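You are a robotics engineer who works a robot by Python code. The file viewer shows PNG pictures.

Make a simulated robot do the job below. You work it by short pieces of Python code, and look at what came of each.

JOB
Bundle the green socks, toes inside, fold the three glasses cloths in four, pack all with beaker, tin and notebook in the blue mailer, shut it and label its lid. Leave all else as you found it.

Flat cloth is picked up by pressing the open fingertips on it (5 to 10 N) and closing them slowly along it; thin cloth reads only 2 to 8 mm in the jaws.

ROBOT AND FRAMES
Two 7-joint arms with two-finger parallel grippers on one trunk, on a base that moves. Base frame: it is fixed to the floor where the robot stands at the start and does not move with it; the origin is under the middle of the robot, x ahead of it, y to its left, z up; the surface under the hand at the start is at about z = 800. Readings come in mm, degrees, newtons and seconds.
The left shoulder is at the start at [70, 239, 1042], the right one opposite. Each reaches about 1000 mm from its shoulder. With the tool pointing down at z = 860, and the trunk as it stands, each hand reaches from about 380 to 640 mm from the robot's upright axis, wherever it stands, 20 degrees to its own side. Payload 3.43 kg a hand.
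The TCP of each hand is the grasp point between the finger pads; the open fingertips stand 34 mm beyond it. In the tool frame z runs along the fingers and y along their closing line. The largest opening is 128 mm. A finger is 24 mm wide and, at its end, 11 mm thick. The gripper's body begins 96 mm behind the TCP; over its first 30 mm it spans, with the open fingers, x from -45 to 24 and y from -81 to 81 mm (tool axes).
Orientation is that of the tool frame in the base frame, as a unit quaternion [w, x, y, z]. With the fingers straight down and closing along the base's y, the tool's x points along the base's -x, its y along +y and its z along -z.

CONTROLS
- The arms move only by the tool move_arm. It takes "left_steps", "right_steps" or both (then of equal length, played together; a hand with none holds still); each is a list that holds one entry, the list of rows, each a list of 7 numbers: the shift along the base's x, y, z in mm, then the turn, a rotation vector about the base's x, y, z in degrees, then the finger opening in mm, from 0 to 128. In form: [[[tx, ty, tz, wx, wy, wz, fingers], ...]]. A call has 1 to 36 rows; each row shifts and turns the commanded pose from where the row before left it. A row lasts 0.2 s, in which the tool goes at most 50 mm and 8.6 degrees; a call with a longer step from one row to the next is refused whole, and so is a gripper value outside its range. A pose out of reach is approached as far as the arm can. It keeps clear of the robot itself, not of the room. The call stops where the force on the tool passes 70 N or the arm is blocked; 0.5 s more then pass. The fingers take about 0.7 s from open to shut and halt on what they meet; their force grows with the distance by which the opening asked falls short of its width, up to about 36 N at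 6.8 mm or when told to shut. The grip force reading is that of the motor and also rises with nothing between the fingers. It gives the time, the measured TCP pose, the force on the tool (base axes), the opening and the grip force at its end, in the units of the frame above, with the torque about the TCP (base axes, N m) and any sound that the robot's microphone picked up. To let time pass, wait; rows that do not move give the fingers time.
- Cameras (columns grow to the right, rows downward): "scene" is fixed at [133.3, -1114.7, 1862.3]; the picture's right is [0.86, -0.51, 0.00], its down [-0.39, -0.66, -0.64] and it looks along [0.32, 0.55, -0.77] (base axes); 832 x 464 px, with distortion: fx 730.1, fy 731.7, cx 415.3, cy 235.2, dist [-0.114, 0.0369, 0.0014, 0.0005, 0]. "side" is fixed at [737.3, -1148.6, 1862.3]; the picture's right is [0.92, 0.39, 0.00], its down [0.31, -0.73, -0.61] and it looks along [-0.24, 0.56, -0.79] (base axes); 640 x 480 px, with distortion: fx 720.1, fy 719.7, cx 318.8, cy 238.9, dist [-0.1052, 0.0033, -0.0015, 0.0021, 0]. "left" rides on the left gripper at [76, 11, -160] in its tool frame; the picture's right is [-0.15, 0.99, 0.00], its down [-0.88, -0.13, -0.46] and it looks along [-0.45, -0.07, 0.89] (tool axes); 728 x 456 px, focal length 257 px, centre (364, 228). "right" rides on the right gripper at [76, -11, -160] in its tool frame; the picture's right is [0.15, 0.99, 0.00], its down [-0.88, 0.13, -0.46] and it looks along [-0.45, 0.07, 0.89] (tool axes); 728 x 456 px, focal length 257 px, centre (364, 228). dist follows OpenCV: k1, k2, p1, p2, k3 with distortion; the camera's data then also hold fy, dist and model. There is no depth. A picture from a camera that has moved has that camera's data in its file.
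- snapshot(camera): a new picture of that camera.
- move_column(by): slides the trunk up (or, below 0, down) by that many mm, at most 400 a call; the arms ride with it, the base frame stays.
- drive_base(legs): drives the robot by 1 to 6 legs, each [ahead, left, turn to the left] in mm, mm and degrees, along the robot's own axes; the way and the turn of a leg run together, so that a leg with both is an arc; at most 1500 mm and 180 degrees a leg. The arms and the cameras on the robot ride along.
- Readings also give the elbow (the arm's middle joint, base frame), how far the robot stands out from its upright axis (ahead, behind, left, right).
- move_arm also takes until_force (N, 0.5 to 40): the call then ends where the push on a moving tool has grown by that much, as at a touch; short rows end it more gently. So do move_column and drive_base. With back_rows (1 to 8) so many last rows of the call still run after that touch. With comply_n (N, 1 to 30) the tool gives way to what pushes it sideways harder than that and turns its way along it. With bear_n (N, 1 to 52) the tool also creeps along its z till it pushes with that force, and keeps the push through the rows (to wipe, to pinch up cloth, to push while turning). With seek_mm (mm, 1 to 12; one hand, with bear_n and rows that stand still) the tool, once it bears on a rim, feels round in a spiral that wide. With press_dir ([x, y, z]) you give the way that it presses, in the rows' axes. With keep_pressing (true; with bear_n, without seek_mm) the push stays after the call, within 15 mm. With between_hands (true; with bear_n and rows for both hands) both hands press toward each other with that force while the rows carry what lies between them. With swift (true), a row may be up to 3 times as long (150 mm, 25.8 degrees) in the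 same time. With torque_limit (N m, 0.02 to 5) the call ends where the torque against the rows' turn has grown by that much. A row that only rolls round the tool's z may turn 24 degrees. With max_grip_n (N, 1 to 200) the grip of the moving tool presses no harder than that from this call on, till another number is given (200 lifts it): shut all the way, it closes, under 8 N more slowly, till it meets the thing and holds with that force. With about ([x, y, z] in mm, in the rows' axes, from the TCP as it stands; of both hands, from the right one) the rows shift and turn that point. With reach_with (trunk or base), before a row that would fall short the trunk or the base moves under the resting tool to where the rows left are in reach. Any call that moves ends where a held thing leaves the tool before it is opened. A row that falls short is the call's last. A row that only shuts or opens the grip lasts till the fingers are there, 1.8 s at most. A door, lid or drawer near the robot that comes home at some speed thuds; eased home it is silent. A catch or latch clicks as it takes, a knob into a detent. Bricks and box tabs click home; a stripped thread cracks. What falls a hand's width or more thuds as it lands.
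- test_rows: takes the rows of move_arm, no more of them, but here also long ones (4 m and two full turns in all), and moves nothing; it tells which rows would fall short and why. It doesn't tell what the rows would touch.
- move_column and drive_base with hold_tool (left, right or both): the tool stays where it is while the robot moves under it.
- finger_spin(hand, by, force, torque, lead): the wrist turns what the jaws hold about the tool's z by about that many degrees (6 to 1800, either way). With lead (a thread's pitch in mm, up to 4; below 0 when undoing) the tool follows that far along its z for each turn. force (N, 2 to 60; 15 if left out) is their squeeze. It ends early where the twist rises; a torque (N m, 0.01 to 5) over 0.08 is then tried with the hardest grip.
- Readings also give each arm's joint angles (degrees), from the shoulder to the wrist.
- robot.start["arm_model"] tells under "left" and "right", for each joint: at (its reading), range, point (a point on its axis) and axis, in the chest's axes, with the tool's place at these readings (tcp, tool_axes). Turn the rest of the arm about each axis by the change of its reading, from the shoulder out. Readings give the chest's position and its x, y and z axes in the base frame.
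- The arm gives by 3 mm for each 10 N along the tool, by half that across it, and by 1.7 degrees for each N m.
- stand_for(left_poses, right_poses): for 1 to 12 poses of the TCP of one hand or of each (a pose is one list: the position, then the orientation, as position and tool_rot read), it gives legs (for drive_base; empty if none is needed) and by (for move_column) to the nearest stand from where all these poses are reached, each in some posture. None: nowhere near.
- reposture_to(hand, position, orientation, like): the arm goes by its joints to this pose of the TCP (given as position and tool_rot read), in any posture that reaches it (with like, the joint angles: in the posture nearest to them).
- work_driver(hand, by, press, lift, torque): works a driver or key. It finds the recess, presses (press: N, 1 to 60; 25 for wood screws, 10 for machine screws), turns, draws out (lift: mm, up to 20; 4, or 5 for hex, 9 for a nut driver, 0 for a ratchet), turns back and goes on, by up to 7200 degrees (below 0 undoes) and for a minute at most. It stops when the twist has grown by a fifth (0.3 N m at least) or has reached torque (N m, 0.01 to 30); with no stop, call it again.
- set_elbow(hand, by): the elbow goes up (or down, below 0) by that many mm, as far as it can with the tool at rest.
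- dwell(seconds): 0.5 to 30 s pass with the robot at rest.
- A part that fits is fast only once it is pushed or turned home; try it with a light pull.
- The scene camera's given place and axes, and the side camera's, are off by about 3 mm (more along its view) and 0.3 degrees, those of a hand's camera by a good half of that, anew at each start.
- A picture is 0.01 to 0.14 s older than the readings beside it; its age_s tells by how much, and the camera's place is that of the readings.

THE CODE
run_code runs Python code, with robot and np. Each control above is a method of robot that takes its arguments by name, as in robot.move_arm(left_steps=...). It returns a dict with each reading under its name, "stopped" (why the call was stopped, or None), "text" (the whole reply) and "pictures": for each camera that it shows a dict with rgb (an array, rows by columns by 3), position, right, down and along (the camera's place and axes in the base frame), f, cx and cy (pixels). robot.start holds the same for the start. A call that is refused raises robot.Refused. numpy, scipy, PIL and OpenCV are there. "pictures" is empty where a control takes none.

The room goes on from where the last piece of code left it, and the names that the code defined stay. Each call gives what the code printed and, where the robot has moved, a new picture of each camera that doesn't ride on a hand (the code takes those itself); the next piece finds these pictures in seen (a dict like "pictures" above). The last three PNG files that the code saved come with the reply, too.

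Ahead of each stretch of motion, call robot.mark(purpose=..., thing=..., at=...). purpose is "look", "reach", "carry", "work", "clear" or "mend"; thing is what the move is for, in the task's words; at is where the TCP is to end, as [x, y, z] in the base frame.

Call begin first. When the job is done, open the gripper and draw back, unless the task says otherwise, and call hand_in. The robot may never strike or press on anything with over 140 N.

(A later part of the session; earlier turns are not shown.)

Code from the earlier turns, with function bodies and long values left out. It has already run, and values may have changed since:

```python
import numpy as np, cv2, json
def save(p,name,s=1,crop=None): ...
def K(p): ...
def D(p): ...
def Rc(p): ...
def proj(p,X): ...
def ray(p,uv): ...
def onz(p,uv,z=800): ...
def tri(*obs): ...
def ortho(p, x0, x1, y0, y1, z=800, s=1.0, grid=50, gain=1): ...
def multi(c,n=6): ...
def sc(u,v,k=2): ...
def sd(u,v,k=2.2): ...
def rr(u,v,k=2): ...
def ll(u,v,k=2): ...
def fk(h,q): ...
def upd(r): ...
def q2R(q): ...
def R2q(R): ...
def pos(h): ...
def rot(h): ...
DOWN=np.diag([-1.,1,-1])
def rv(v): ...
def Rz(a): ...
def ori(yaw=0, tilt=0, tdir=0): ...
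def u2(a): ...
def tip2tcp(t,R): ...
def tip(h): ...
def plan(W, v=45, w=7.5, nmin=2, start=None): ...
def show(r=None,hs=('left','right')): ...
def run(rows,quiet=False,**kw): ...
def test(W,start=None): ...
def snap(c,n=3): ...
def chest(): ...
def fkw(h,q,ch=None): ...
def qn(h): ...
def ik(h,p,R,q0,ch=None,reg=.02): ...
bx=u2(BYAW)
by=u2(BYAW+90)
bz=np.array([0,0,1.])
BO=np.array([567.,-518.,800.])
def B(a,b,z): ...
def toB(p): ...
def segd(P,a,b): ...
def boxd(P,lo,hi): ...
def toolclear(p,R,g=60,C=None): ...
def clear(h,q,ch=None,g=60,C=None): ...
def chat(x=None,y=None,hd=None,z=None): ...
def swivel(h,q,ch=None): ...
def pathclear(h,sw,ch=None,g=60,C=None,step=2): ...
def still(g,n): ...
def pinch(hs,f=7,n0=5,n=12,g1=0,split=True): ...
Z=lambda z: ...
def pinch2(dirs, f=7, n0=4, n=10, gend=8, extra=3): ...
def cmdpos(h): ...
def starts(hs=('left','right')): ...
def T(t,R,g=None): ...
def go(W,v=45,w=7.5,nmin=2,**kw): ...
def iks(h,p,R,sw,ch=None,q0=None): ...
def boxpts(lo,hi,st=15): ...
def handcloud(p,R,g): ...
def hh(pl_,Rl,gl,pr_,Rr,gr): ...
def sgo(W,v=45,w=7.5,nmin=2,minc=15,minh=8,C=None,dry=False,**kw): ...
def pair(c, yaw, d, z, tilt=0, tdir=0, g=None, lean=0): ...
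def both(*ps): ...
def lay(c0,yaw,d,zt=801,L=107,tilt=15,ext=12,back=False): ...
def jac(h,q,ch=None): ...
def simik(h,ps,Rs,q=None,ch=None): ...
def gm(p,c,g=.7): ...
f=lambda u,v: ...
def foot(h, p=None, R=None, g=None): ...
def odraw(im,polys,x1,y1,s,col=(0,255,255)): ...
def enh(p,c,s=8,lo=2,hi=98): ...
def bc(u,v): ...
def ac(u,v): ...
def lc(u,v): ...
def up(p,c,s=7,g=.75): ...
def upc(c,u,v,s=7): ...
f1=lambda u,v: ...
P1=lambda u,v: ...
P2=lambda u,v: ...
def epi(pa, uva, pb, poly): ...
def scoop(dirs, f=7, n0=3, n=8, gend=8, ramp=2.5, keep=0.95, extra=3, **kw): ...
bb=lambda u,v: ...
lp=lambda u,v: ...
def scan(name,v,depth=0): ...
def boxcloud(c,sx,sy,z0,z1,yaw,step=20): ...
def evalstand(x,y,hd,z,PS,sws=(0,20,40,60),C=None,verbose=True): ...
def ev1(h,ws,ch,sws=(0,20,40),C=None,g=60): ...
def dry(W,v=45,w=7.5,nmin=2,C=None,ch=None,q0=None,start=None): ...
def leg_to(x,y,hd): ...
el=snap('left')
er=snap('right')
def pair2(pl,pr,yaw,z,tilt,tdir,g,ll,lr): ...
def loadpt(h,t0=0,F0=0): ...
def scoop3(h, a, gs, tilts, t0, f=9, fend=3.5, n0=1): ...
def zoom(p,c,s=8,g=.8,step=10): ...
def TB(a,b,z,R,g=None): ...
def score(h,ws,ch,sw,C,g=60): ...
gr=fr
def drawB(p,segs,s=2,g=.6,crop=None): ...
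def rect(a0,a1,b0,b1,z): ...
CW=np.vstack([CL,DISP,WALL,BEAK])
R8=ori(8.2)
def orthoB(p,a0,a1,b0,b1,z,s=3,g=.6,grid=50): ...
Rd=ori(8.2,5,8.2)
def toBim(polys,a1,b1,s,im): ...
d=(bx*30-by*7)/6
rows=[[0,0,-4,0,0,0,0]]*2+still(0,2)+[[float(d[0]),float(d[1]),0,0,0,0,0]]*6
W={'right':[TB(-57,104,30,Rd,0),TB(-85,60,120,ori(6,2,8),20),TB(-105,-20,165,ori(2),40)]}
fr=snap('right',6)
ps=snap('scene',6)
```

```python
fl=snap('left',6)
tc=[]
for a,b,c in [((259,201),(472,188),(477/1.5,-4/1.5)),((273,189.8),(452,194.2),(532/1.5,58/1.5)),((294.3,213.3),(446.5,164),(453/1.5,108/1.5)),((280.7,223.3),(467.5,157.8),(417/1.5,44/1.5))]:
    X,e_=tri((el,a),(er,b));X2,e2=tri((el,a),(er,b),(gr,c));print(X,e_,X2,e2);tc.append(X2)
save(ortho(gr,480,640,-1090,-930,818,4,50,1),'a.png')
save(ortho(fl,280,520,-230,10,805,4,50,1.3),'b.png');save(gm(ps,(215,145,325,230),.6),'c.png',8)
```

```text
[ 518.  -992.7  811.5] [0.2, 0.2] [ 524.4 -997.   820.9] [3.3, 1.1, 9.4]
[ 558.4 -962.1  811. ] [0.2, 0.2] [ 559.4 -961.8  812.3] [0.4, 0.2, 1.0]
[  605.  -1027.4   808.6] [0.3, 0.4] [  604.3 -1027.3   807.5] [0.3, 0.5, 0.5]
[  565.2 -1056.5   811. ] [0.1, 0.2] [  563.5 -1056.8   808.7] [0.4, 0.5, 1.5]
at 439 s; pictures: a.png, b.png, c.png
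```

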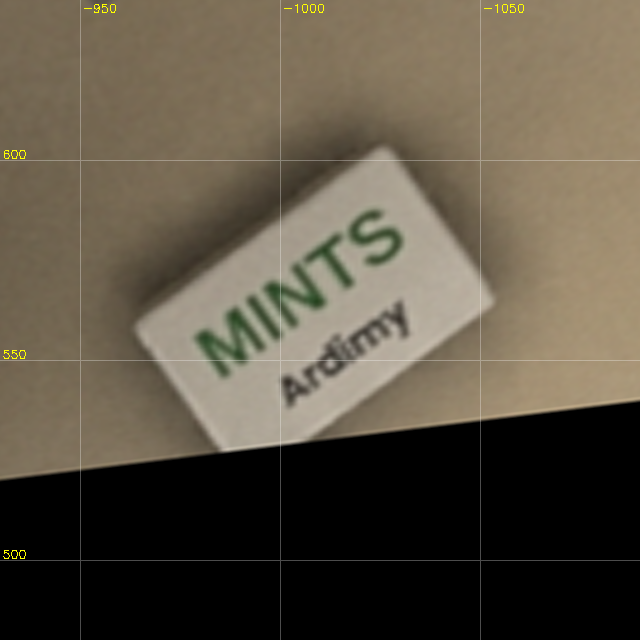

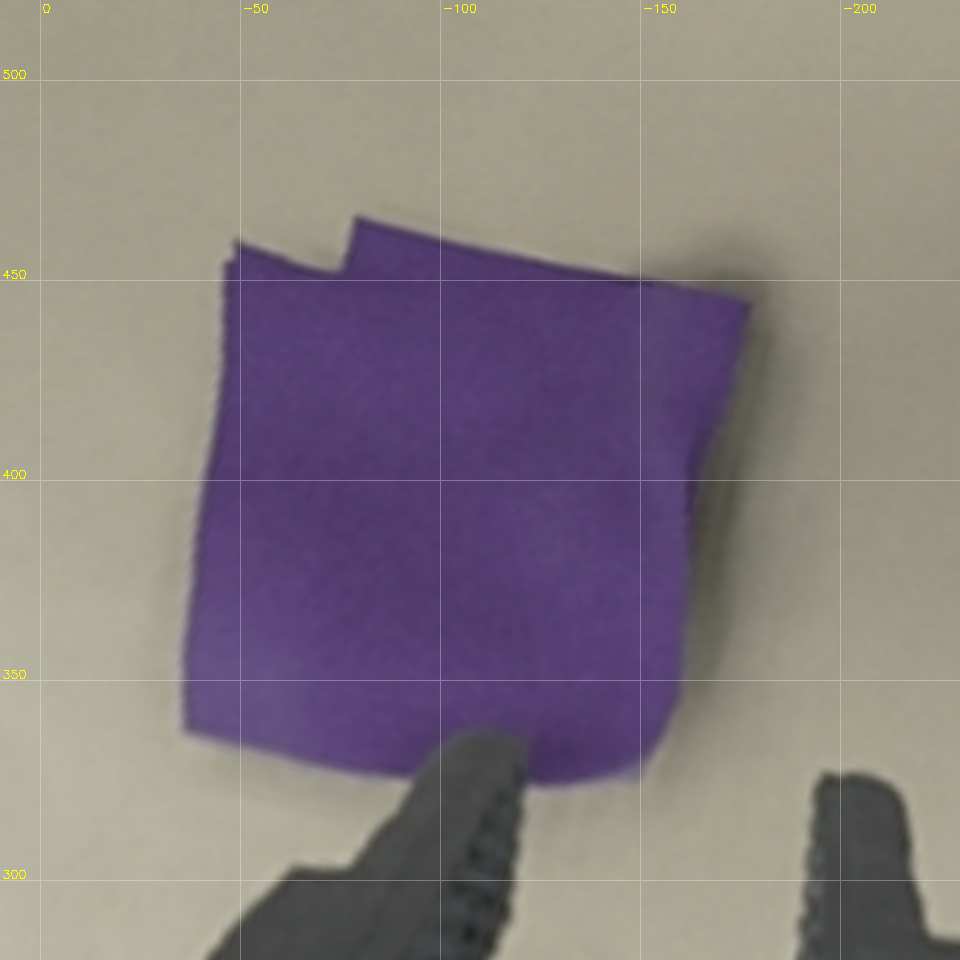

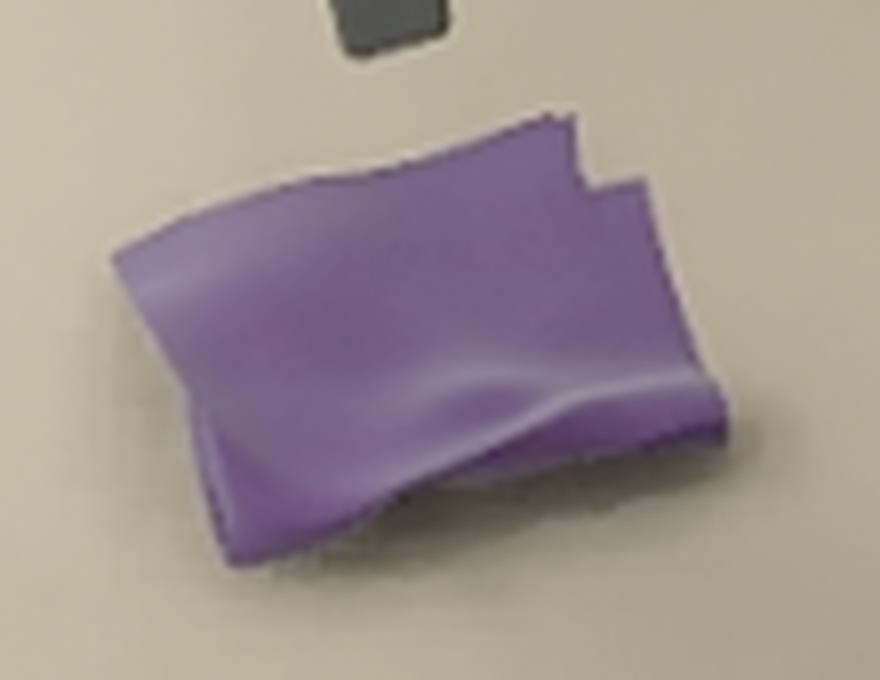

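```python
Rp=ori(0,1.5,-100)@DOWN.T@ori(-191,2,-11);Rt=ori(36)
W={'left':[T((410,-150,950),ori(-188),36),T((445,-122,880),Rp,36),T((461,-116,830),Rp,36),T((462,-115.5,809),Rp,36)],
   'right':[T((468,-720,985),ori(10),60),T((490,-890,960),ori(24),90),T((548,-995,880),ori(34),98),T((561,-1009.5,835),Rt,98)]}
dry(W,C=CW,v=45)
robot.mark(purpose='reach',thing='tin and purple glasses cloth',at=[561,-1009,838])
sgo(W,v=45,C=CW,minc=10,minh=20)
fl=snap('left');fr=snap('right')
save(odraw(ortho(fl,380,520,-200,-30,801.5,5,50,1.3),foot('left'),520,-30,5),'a.png');save(odraw(ortho(fr,480,640,-1090,-930,813,4,50,1),foot('right'),640,-930,4),'b.png')
```

```text
left N 14 min (('cam', 78), 6) sw 19->36 qend [  78.   56. -124.   78.   94.  -43. -177.] margin [70. 73. 22. 30. 70. 49. -5.]
right N 14 min (('body', 52), 0) sw -14->12 qend [ 61.  57. -94.  97.  69. -64.  18.] margin [100.  31.  53.  21.  93.  23.  76.]
left sw 19 min ('cam', 76) row 6 of 14 maxerr 10.8 qend [  74.7   57.4 -118.9   80.4   86.9  -45.4 -172. ]
right sw -14 min ('body', 49) row 0 of 14 maxerr 0.0 qend [ 32.3  51.7 -51.   96.3  57.2 -82.9   7.1]
hands (('body', 223), 0)
left hand would fall short: row 10, 11, 12, 14 (row 10: joint 7 at its end (1 is at the shoulder); short by 9.0 mm and 0.0 degrees; another posture of the arm reaches the last pose; with reach_with the robot looks for a place from which the rows are in reach)
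Traceback (most recent call last):
  File "code181", line 6, in <module>
    sgo(W,v=45,C=CW,minc=10,minh=20)
    ~~~^^^^^^^^^^^^^^^^^^^^^^^^^^^^^
  File "code31", line 32, in sgo
    if not ok: raise RuntimeError('not run')
               ^^^^^^^^^^^^^^^^^^^^^^^^^^^^^
RuntimeError: not run
at 439 s; pictures: scene, side
```

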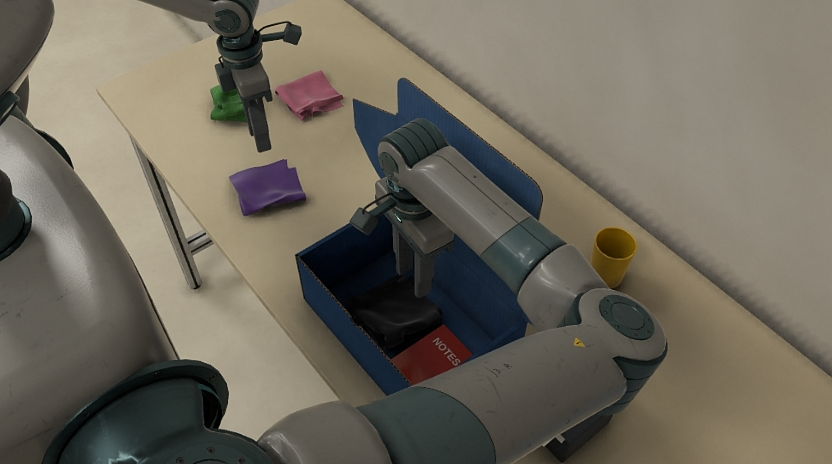

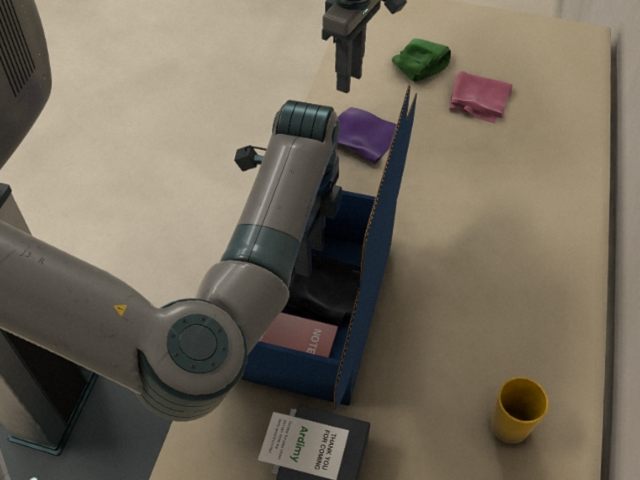

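```python
Rp=ori(0,1.5,-90)@DOWN.T@ori(-177,2,0)
W={'left':[T((410,-150,950),ori(-183),36),T((447,-122,880),Rp,36),T((466,-116,830),Rp,36),T((467,-115,809),Rp,36)],
   'right':[T((468,-720,985),ori(10),60),T((490,-890,960),ori(24),90),T((548,-995,880),ori(34),98),T((561,-1009.5,835),Rt,98)]}
dry(W,C=CW,v=45)
robot.mark(purpose='reach',thing='tin and purple glasses cloth',at=[561,-1009,838])
sgo(W,v=45,C=CW,minc=10,minh=20)
fl=snap('left');fr=snap('right')
save(odraw(ortho(fl,380,520,-200,-30,801.5,5,50,1.3),foot('left'),520,-30,5),'a.png');save(odraw(ortho(fr,480,640,-1090,-930,813,4,50,1),foot('right'),640,-930,4),'b.png')
```

```text
left N 14 min (('body', 77), 11) sw 19->35 qend [  77.   56. -124.   78.   93.  -43. -163.] margin [70. 73. 22. 30. 71. 49.  9.]
right N 14 min (('body', 52), 0) sw -14->12 qend [ 61.  57. -94.  97.  69. -64.  18.] margin [100.  31.  53.  21.  93.  23.  76.]
left sw 19 min ('body', 75) row 12 of 14 maxerr 0.0 qend [  61.6   58.7  -96.7   77.3   82.   -54.5 -163.8]
right sw -14 min ('body', 49) row 0 of 14 maxerr 0.0 qend [ 32.3  51.7 -51.   96.3  57.2 -82.9   7.1]
hands (('body', 223), 0)
t 443.3 stopped: None
left [ 466.  -114.9  843.2] z [0.03, -0.02, -1.0] y [0.06, -1.0, 0.02] F [-0.3, -0.6, 0.0] w 35.7 gf 0.1 elb [211.0, -81.0, 1315.0] q [76.5, 56.2, -122.3, 77.6, 92.3, -43.6, -162.7]
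right [  561.3 -1009.2   869.2] z [-0.0, -0.01, -1.0] y [-0.58, 0.81, -0.0] F [0.5, 0.0, -0.2] w 98.1 gf 0.0 elb [358.0, -1233.0, 1262.0] q [60.3, 56.9, -93.4, 97.2, 68.7, -65.0, 18.4]
  | left joints allow a turn about the tool's z of: [0.0, -340.0]
  | right joints allow a turn about the tool's z of: [160.0, -190.0]
at 443 s; pictures: scene, side, a.png, b.png
```

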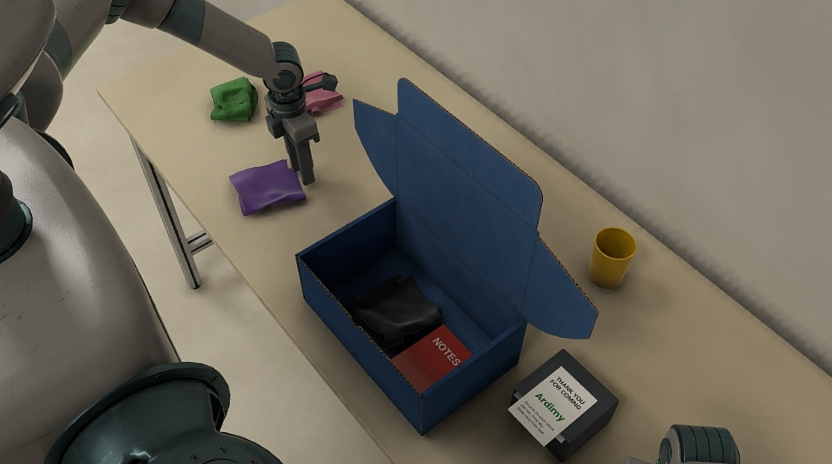

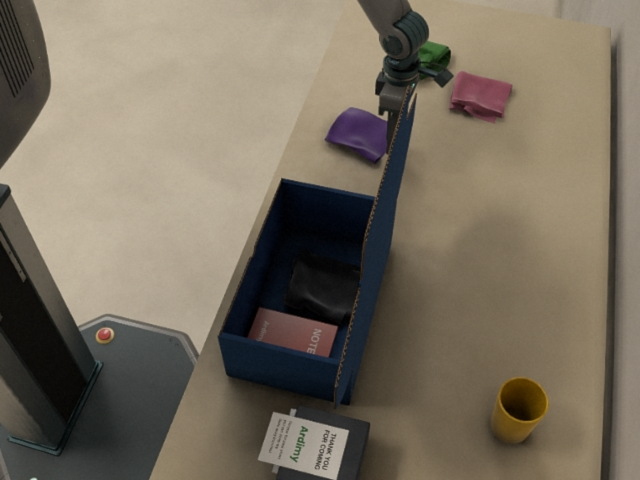

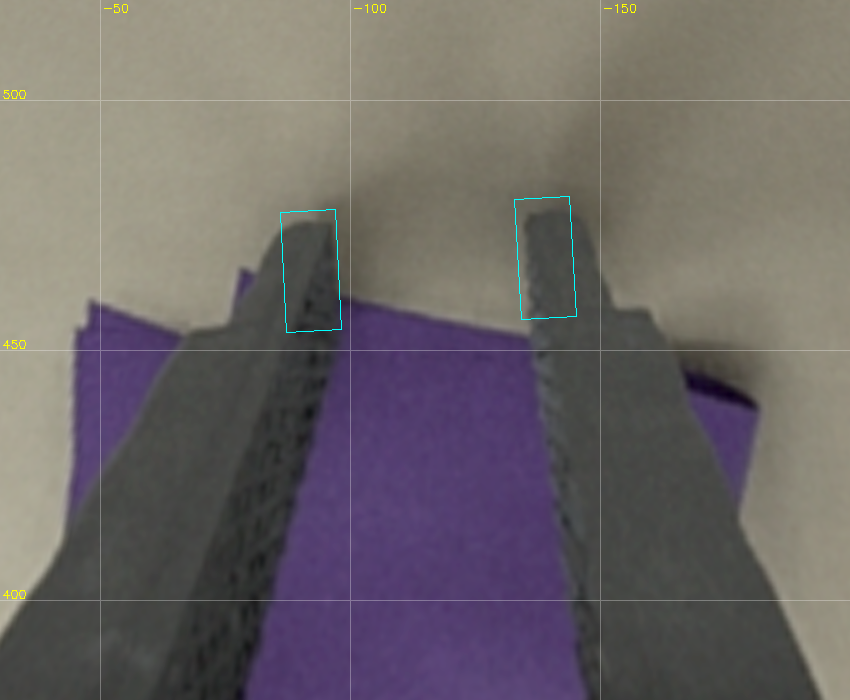

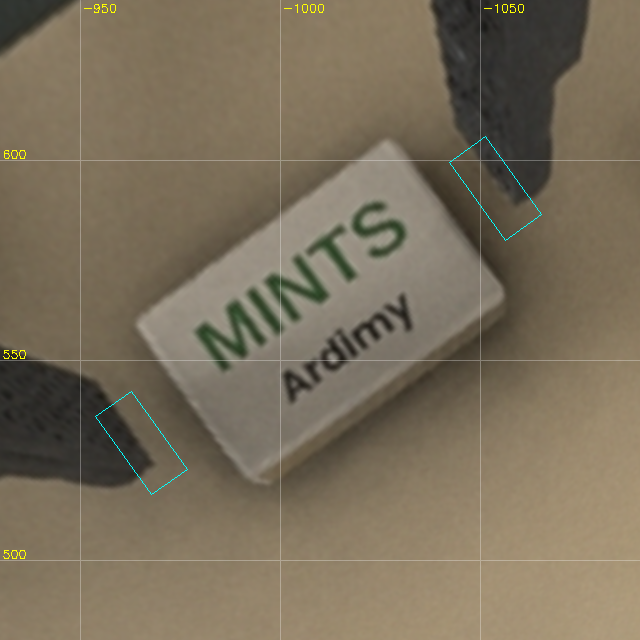

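```python
W={'left':[T((466,-113,803.5),Rp,36)],'right':[T((562,-1010,803.5),Rt,96)]}
sgo(W,v=18,C=CW,minc=10,minh=20,quiet=True)
robot.mark(purpose='work',thing='tin',at=[562,-1010,838])
r=run({'right':still(0,4)},max_grip_n=14)
robot.mark(purpose='mend',thing='purple glasses cloth',at=[469,-86,835])
r=run({'left':still(36,3)+[[.5,4.7,0,0,0,0,36]]*6},bear_n=3.5)
Rq=ori(0,2,85)@DOWN.T@ori(-183)
W={'left':[T((468,-88,835),Rp,36),T((425,-135,850),ori(-181),38),T((392,-158,838),Rq,40)],
   'right':[T((561,-1008,835),Rt,0),T((545,-990,900),ori(33),0),T((500,-920,960),ori(25),0)]}
dry(W,C=CW,v=35)
robot.mark(purpose='reach',thing='purple glasses cloth',at=[392,-158,872])
sgo(W,v=35,C=CW,minc=10,minh=20)
fl=snap('left');ps=snap('scene')
save(odraw(ortho(fl,290,510,-220,-10,806,4,50,1.3),foot('left'),510,-10,4),'a.png');save(gm(ps,(205,135,335,230),.6),'c.png',7)
```

```text
left sw 35 min ('body', 74) row 0 of 3 maxerr 0.0 qend [  75.1   55.7 -121.3   76.    93.3  -43.4 -164.4]
right sw 12 min ('body', 88) row 3 of 3 maxerr 0.0 qend [ 56.2  54.9 -91.6  92.4  67.5 -62.2  15.9]
hands (('body', 725), 0)
t 446.3 stopped: None
right [  561.2 -1009.9   837.6] z [-0.0, 0.0, -1.0] y [-0.59, 0.81, 0.0] F [1.0, 0.0, -0.7] w 79.4 gf 13.8 elb [358.0, -1225.0, 1246.0] q [57.5, 55.2, -93.4, 93.4, 67.8, -61.6, 16.6]
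  | left_mean force: [-0.37, 0.3, 0.23]
  | right_mean force: [0.71, -0.03, -0.16]
  | right joints allow a turn about the tool's z of: [160.0, -190.0]
t 448.6 stopped: None
left [468.9 -84.  836.5] z [0.04, -0.03, -1.0] y [0.06, -1.0, 0.03] F [-0.3, -0.6, 4.7] w 35.5 gf 0.2 elb [208.0, -82.0, 1303.0] q [73.4, 56.2, -119.0, 70.7, 97.7, -44.2, -171.9]
  | left joints allow a turn about the tool's z of: [0.0, -350.0]
left N 8 min (('cam', 66), 7) sw 34->33 qend [  81.   63. -126.   99.   74.  -49. -147.] margin [88. 79. 21. 45. 66. 65.  0.]
right N 8 min (('body', 91), 0) sw 12->2 qend [ 68.  57. -89. 120.  71. -81.  49.] margin [102.  78.  54.  24.  93.  34. 123.]
left sw 34 min ('cam', 64) row 8 of 8 maxerr 0.2 qend [  83.    62.3 -128.7   98.8   74.4  -47.6 -146.8]
right sw 12 min ('body', 89) row 0 of 8 maxerr 0.0 qend [  81.3   55.6 -107.   120.    73.   -71.8   51.3]
hands (('body', 589), 8)
t 450.7 stopped: None
left [ 390.7 -158.3  871.5] z [0.0, 0.03, -1.0] y [-0.05, -1.0, -0.03] F [0.6, -0.4, 0.3] w 38.6 gf 0.1 elb [165.0, -56.0, 1340.0] q [80.8, 63.6, -125.3, 99.3, 73.6, -49.0, -147.5]
right [ 500.5 -919.5  994.1] z [0.01, -0.0, -1.0] y [-0.42, 0.91, -0.0] F [0.9, 0.1, -1.7] w 79.4 gf 13.6 elb [374.0, -1230.0, 1294.0] q [67.6, 56.8, -88.9, 120.9, 69.8, -81.2, 49.2]
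  | left joints allow a turn about the tool's z of: [20.0, -320.0]
  | right joints allow a turn about the tool's z of: [130.0, -220.0]
at 451 s; pictures: scene, side, a.png, c.png
```

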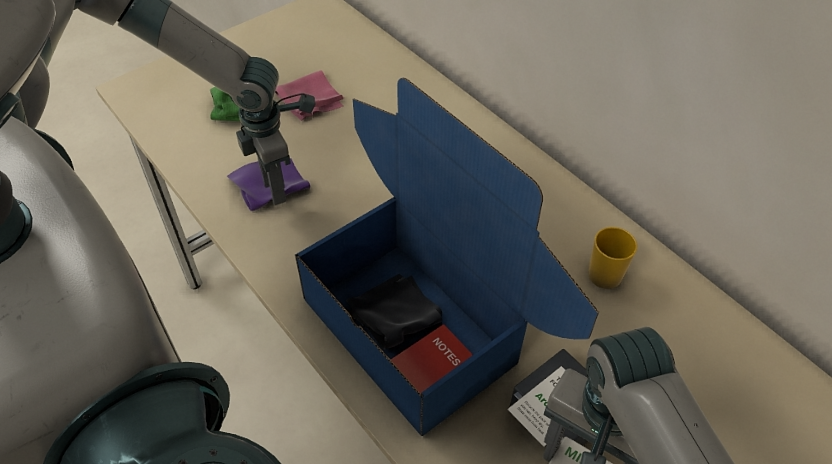

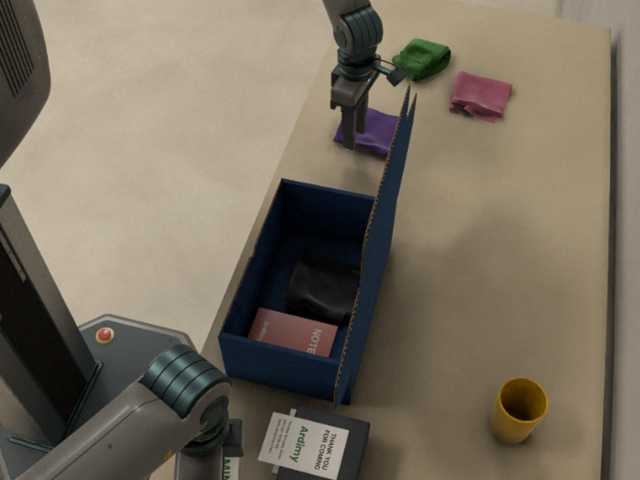

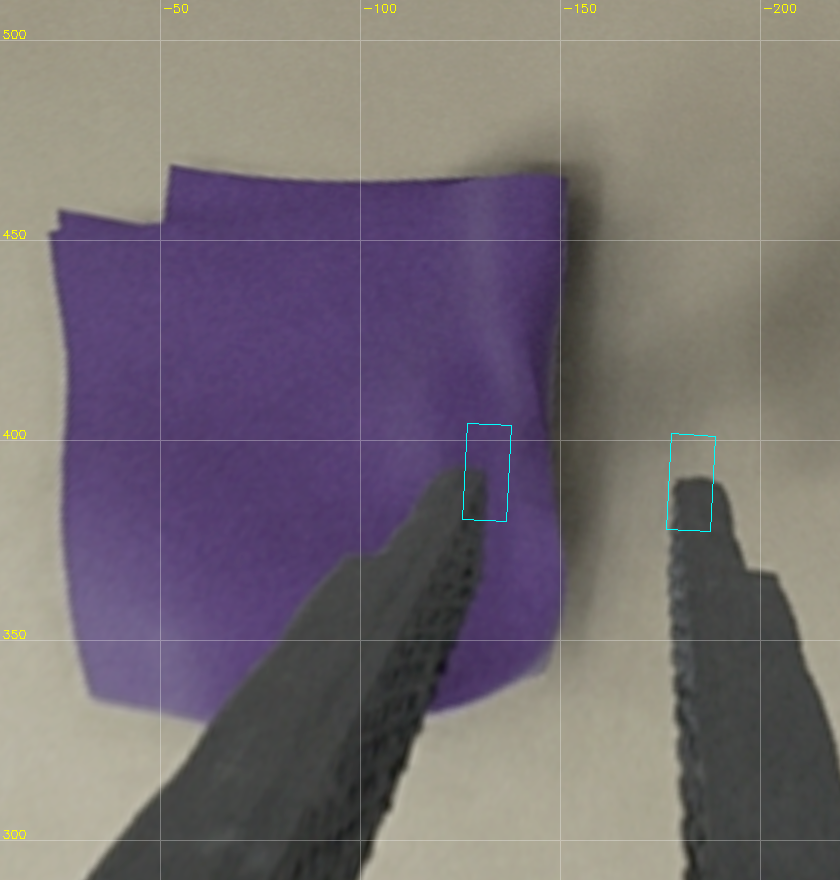

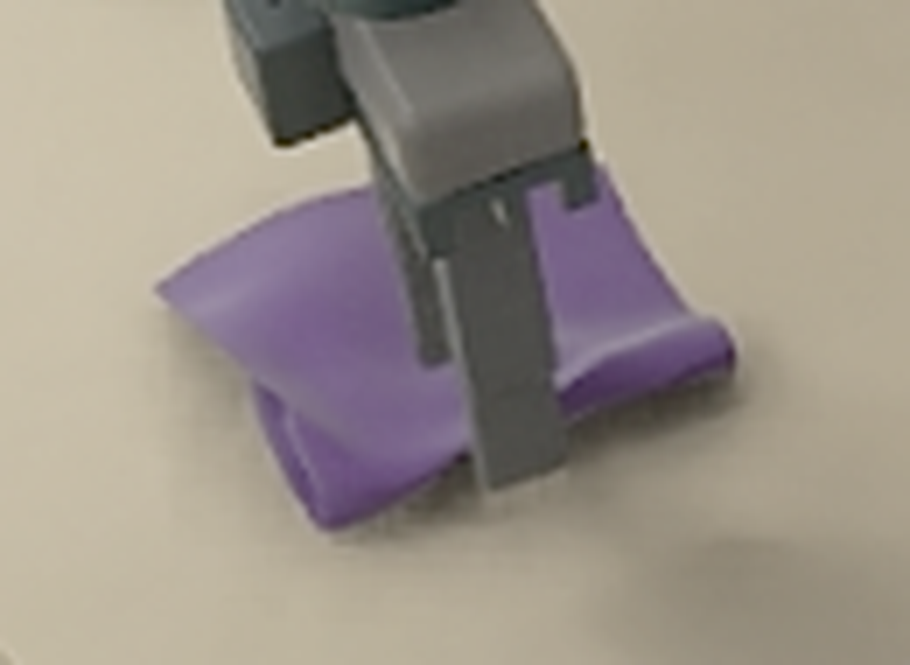

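```python
Rq=ori(0,2,90)@DOWN.T@ori(-181)
W={'left':[T((394,-152,835),Rq,38),T((397,-144,830),Rq,36),T((398,-142,820),Rq,36),T((398,-142,807),Rq,36)],
   'right':[T((445,-760,975),ori(14),0),TB(-158,-88,160,R8,0),TB(-158,-83,80,R8,0),TB(-158,-83,24,R8,0)]}
dry(W,C=CW,v=42)
robot.mark(purpose='carry',thing='tin',at=[422,-623,851])
sgo(W,v=42,C=CW,minc=10,minh=20)
r=run({'right':[[0,0,-4,0,0,0,0]]*3},until_force=3);print(toB(tip('right')))
fr=snap('right');save(gm(fr,(150,30,600,300),.6),'b.png',2.5)
```

```text
left N 13 min (('cam', 66), 1) sw 32->35 qend [  77.   61. -125.   93.   76.  -46. -149.] margin [89. 83. 22. 45. 88. 66. 23.]
right N 13 min (('body', 29), 13) sw 2->-14 qend [ 56.  15. -96. 101.  55. -83.  90.] margin [102.  38.  51.  19.  94.  21.  76.]
left sw 32 min ('cam', 65) row 0 of 13 maxerr 0.0 qend [  74.1   61.7 -120.3   92.4   74.8  -47.7 -149.9]
right sw 2 min ('body', 26) row 13 of 13 maxerr 0.0 qend [  66.9   12.7 -110.   100.6   61.7  -71.3   96.9]
hands (('body', 307), 12)
t 454.5 stopped: None
left [ 398.1 -142.6  841. ] z [0.0, 0.04, -1.0] y [-0.02, -1.0, -0.04] F [0.0, -0.5, 0.7] w 35.7 gf 0.0 elb [178.0, -63.9, 1323.0] q [77.2, 61.3, -124.9, 93.2, 75.0, -45.8, -148.8]
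right [ 422.7 -623.4  857.1] z [-0.0, 0.0, -1.0] y [-0.14, 0.99, 0.0] F [0.8, 0.3, -0.8] w 79.4 gf 14.3 elb [442.0, -958.0, 1156.0] q [56.4, 15.3, -96.1, 101.3, 54.8, -82.6, 90.4]
  | left joints allow a turn about the tool's z of: [20.0, -330.0]
  | right joints allow a turn about the tool's z of: [130.0, -280.0]
t 455.7 stopped: stopped in row 3 (right hand): the force on the tool changed by as much as was asked; the commanded pose now lies on the row's line, as far along as the tool got
right [ 422.9 -622.5  852.7] z [-0.0, 0.0, -1.0] y [-0.14, 0.99, 0.0] F [1.3, 0.1, -0.9] w 79.4 gf 13.5 elb [440.0, -957.0, 1153.0] q [56.0, 15.2, -96.1, 100.7, 54.4, -82.2, 90.0]
  | right joints allow a turn about the tool's z of: [130.0, -280.0]
  | stopped in row 3 (right hand): the force on the tool changed by as much as was asked; the commanded pose now lies on the row's line, as far along as the tool got
[-157.5  -82.7   18.7]
at 456 s; pictures: scene, side, b.png
```

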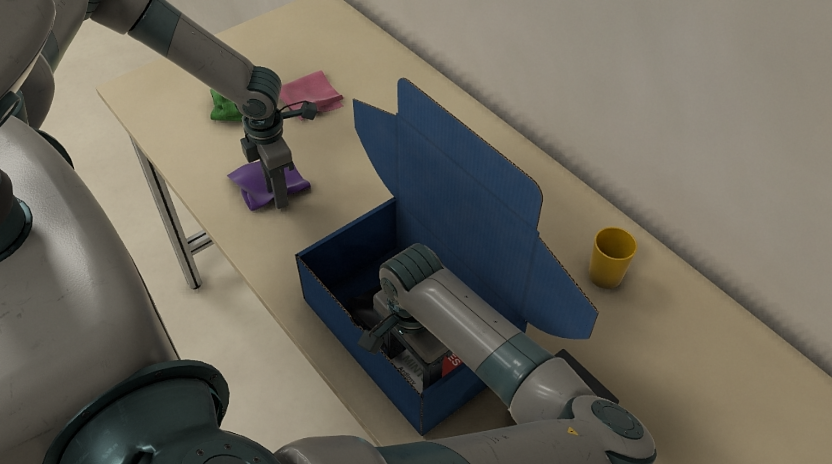

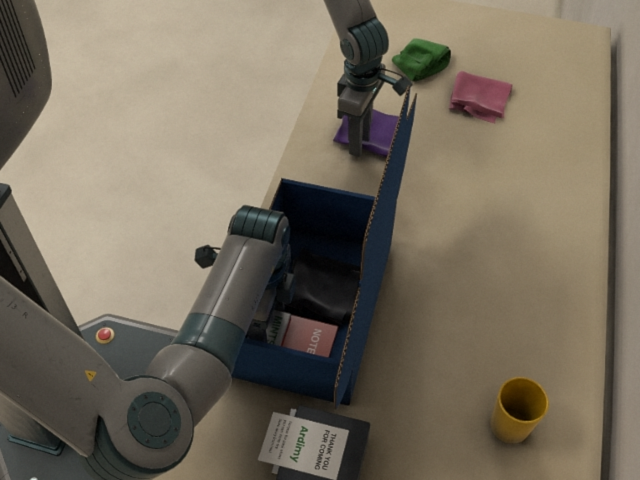

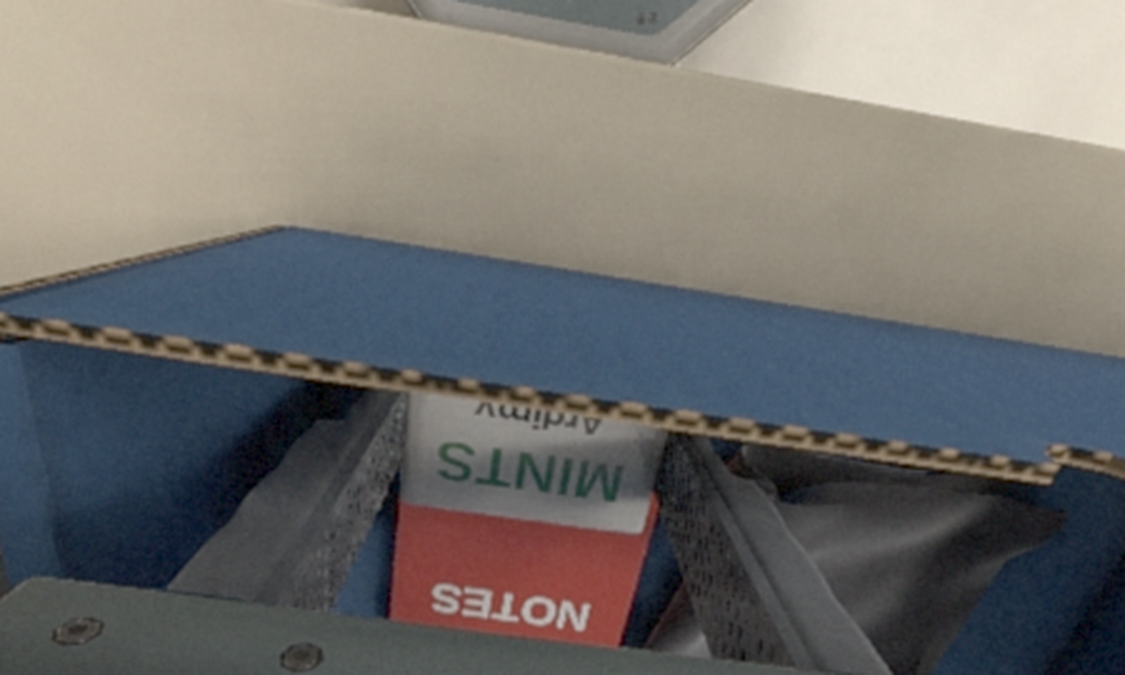

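```python
robot.mark(purpose='clear',thing='tin',at=[520,-930,1000])
r=run({'right':still(91,2)},quiet=True)
robot.mark(purpose='work',thing='purple glasses cloth',at=[398,-127,836])
r=run({'left':scoop3('left',89,[32,28,24,20,16,12],[2.2,2.4,2.7,3,3.4,3.8],2,n0=4)},bear_n=6)
r=run({'left':scoop3('left',89,[7,0],[4,4],3.8,n0=0)+still(0,2)},bear_n=2.5)
fl=snap('left');save(up(fl,(250,90,490,300),4,.6),'a.png')
```

```text
t 458.9 stopped: None
left [ 398.6 -133.5  835.9] z [0.0, 0.07, -1.0] y [-0.03, -1.0, -0.07] F [-0.6, -1.3, 6.3] w 10.9 gf 4.1 elb [180.0, -65.0, 1320.0] q [76.6, 60.8, -125.0, 92.1, 73.2, -45.9, -147.9]
  | left joints allow a turn about the tool's z of: [20.0, -330.0]
t 459.9 stopped: None
left [ 397.9 -127.4  836.2] z [0.0, 0.07, -1.0] y [-0.03, -1.0, -0.07] F [0.6, -1.8, 2.4] w 9.7 gf 13.8 elb [177.0, -64.0, 1321.0] q [76.6, 61.2, -124.9, 91.6, 73.8, -45.8, -149.1]
  | left_mean force: [0.33, -1.69, 1.99]
  | right_mean force: [0.82, 0.11, -0.54]
  | left joints allow a turn about the tool's z of: [20.0, -330.0]
at 460 s; pictures: scene, side, a.png
```

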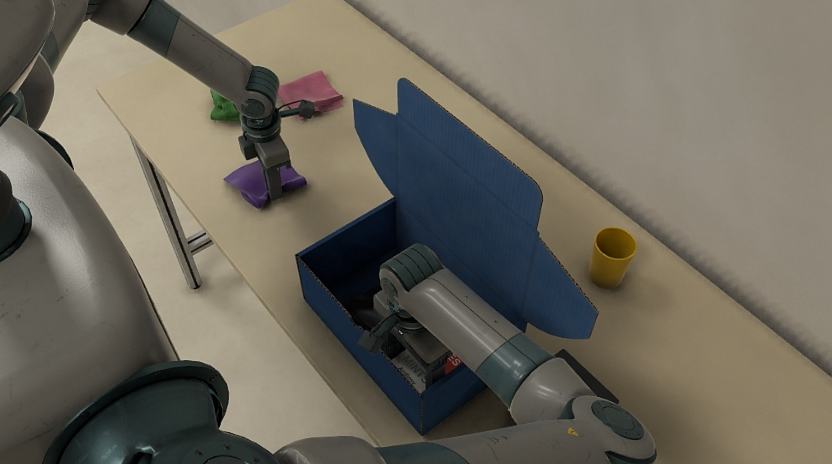

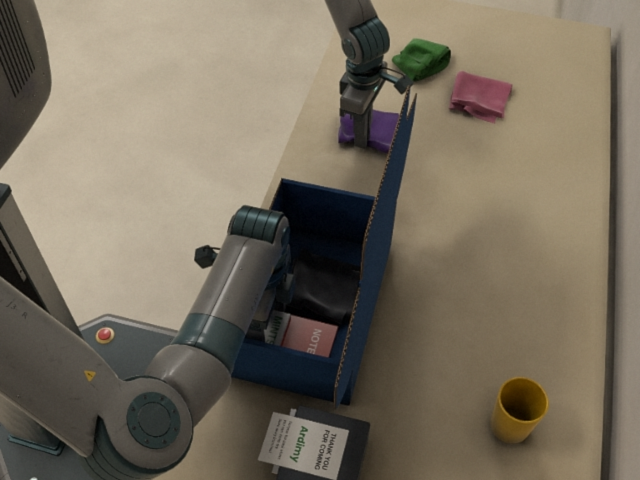

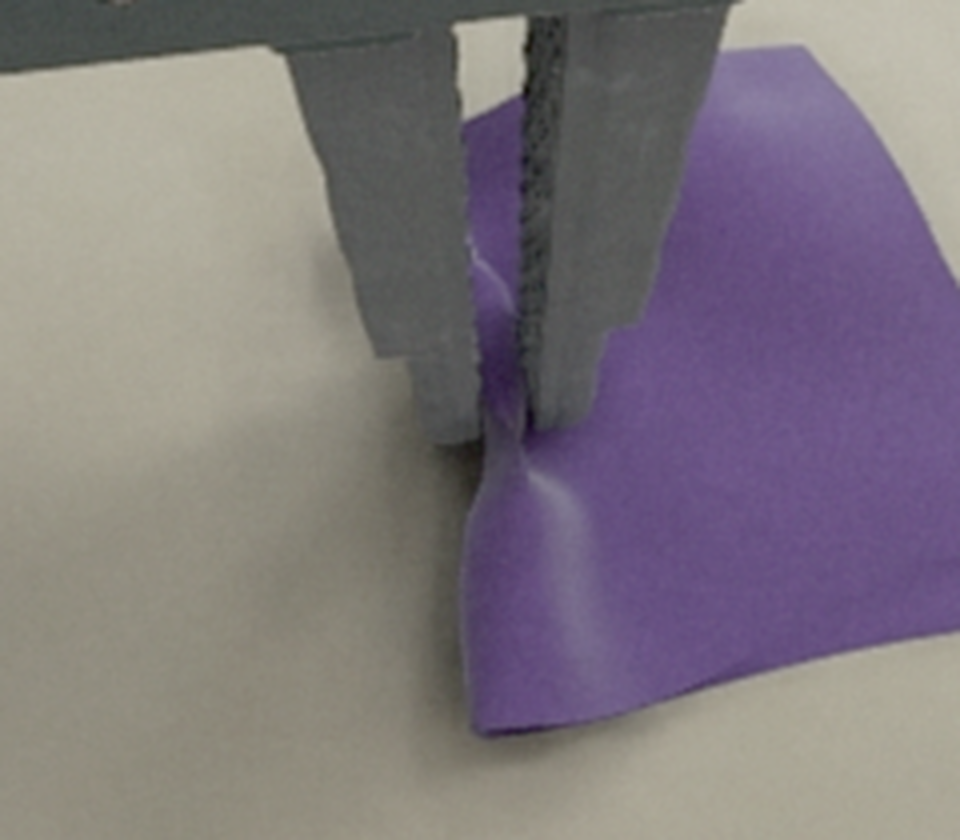

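```python
W={'left':[T((398,-122,830),ori(-181,3,89),0),T((398,-112,885),ori(-180),0),T((398,-112,925),ori(-178),0),T((398,-120,950),ori(-174),0)],
   'right':[TB(-158,-83,90,R8,92),TB(-155,-100,175,R8,92),T((455,-800,990),ori(8),92),T((540,-945,1000),ori(8),95)]}
dry(W,C=CW,v=45)
robot.mark(purpose='carry',thing='purple glasses cloth',at=[398,-120,984])
sgo(W,v=45,C=CW,minc=10,minh=20)
fl=snap('left',6);ps=snap('scene',6);pd=snap('side',6);fr=snap('right')
save(up(fl,(260,70,470,290),4,.6),'a.png');save(np.hstack([zoom(ps,(190,90,340,240),5,.6),zoom(pd,(290,40,440,190),5,.6)]),'c.png')
```

```text
left N 14 min (('cam', 85), 0) sw 35->22 qend [  93.   72. -121.  103.   84.  -62. -151.] margin [77. 75. 22. 41. 80. 53. 14.]
right N 14 min (('fing', 16), 3) sw -13->-0 qend [ 70.  59. -84. 116.  76. -85.  57.] margin [100.  38.  51.  17.  88.  20.  76.]
left sw 35 min ('cam', 84) row 0 of 14 maxerr 0.0 qend [ 110.4   65.8 -147.   102.5   90.2  -51.1 -150. ]
right sw -13 min ('fing', 16) row 0 of 14 maxerr 0.0 qend [ 52.6  55.5 -60.4 115.1  70.8 -96.   53.6]
hands (('body', 318), 0)
t 464.0 stopped: None
left [ 398.5 -119.9  983.7] z [0.0, 0.0, -1.0] y [0.1, -0.99, 0.0] F [0.3, -0.4, -0.8] w 8.8 gf 20.8 elb [109.0, -36.0, 1382.0] q [92.3, 72.6, -120.5, 102.6, 83.9, -62.2, -151.3]
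right [ 539.6 -944.5 1033.5] z [0.0, -0.0, -1.0] y [-0.14, 0.99, -0.0] F [0.5, 0.2, -0.7] w 94.5 gf 0.1 elb [370.0, -1238.0, 1309.0] q [69.8, 58.5, -83.4, 116.0, 75.6, -84.9, 57.8]
  | left joints allow a turn about the tool's z of: [20.0, -320.0]
  | right joints allow a turn about the tool's z of: [110.0, -230.0]
at 464 s; pictures: scene, side, a.png, c.png
```

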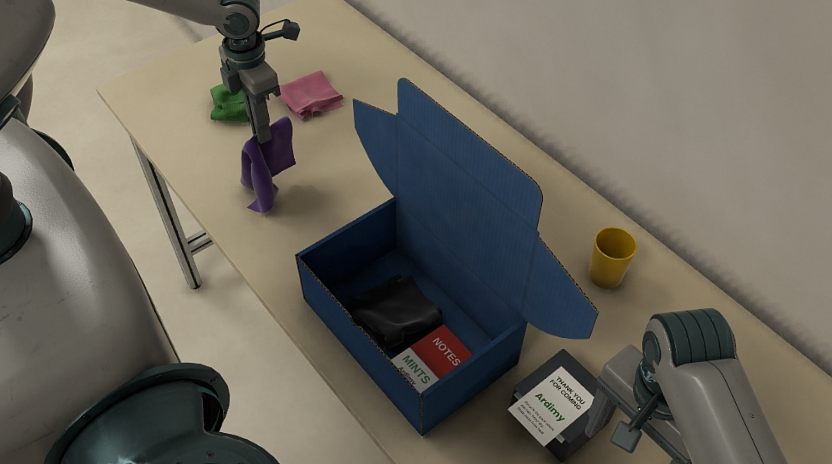

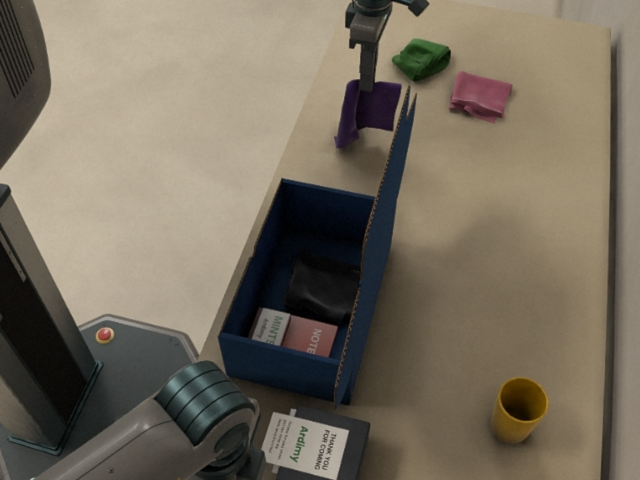

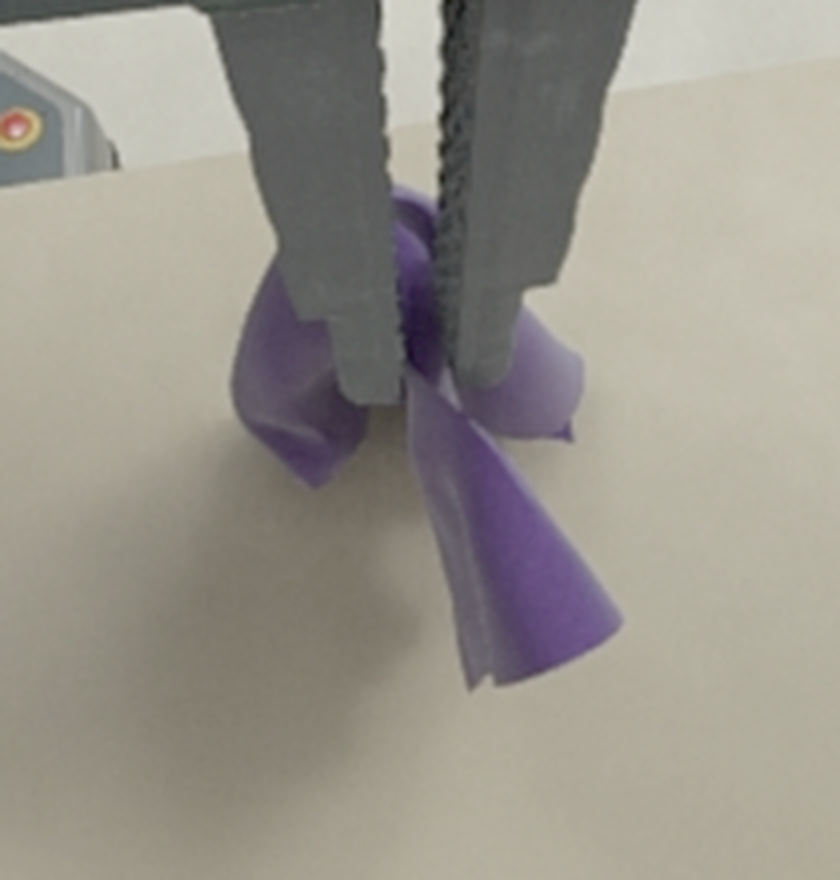

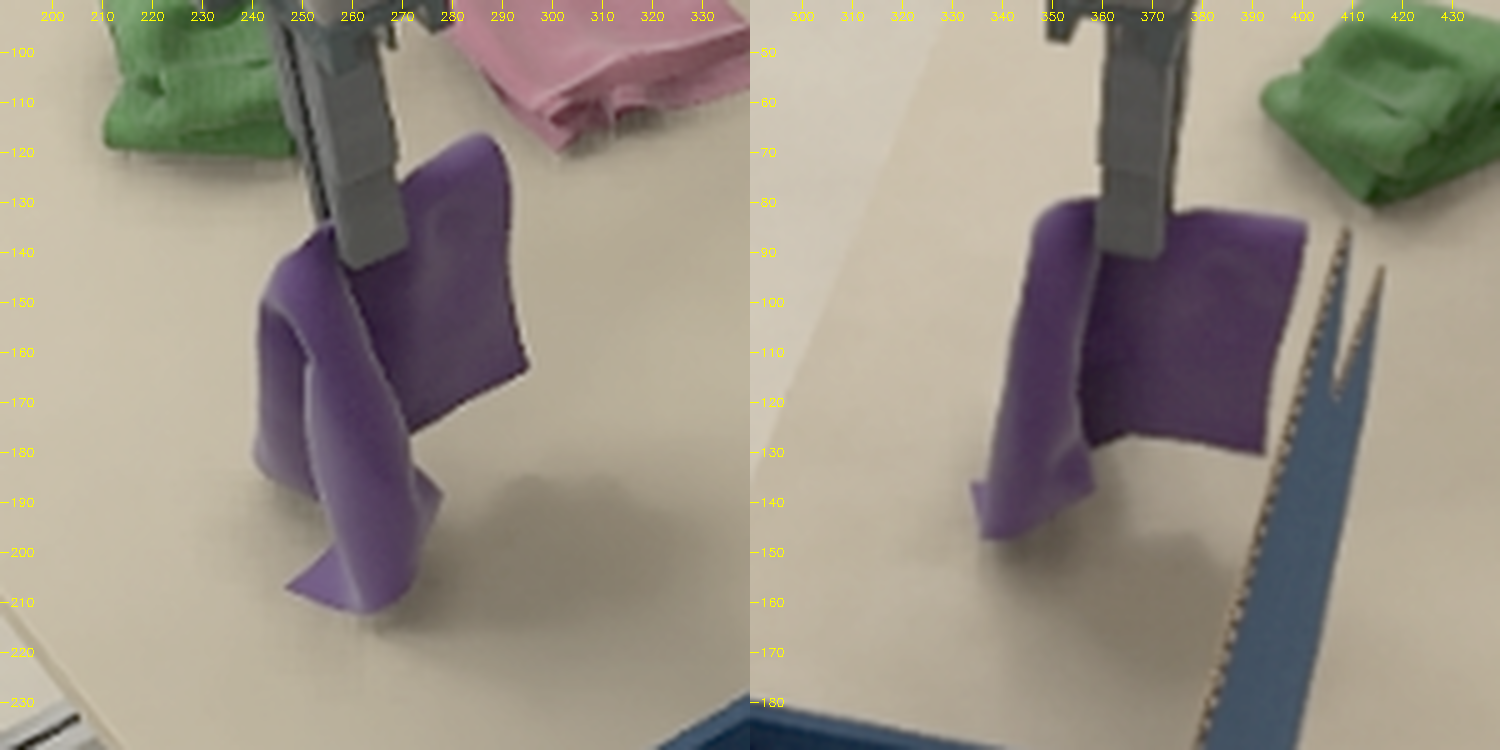

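```python
tp=tip('left');print(tp)
for nm,a,b in [('P1',(246.5,207),(334,136)),('P2',(278,188),(358.3,137)),('P3',(262,212),(338,147.3)),('far corner',(295.3,163),(393,130.3)),('far top',(287,116.5),(400.5,84.5)),('near top',(244,146),(349,82))]:
    X,e_=tri((ps,a),(pd,b));X=X-[0,6,0];print(nm,X-tp,e_,'left px',proj(fl,X)[0])
print([ (470-x/4,290-y/4) for x,y in [(315,490),(572,440),(470,690),(622,622),(235,390)]])
save(zoom(fl,(290,90,440,260),6,.55),'a.png');save(zoom(ps,(225,105,310,225),9,.45),'b.png');save(zoom(pd,(320,60,415,165),9,.4),'c.png')
```

```text
[ 398.5 -119.9  949.7]
P1 [ -65.    -2.5 -157.1] [1.1, 1.1] left px [367.3 205.8]
P2 [  -1.6  -29.3 -112.2] [1.1, 1.0] left px [388.  169.9]
P3 [ -43.8  -32.3 -155.2] [1.1, 1.1] left px [387.7 191.6]
far corner [  56.4   18.  -113.5] [0.9, 0.9] left px [344.9 119.4]
far top [58.7 27.7  0.5] [0.9, 0.9] left px [320.2 129.3]
near top [-39.6   5.6  -9.6] [0.6, 0.5] left px [359.3 241.5]
[(391.25, 167.5), (327.0, 180.0), (352.5, 117.5), (314.5, 134.5), (411.25, 192.5)]
at 464 s; pictures: a.png, b.png, c.png
```

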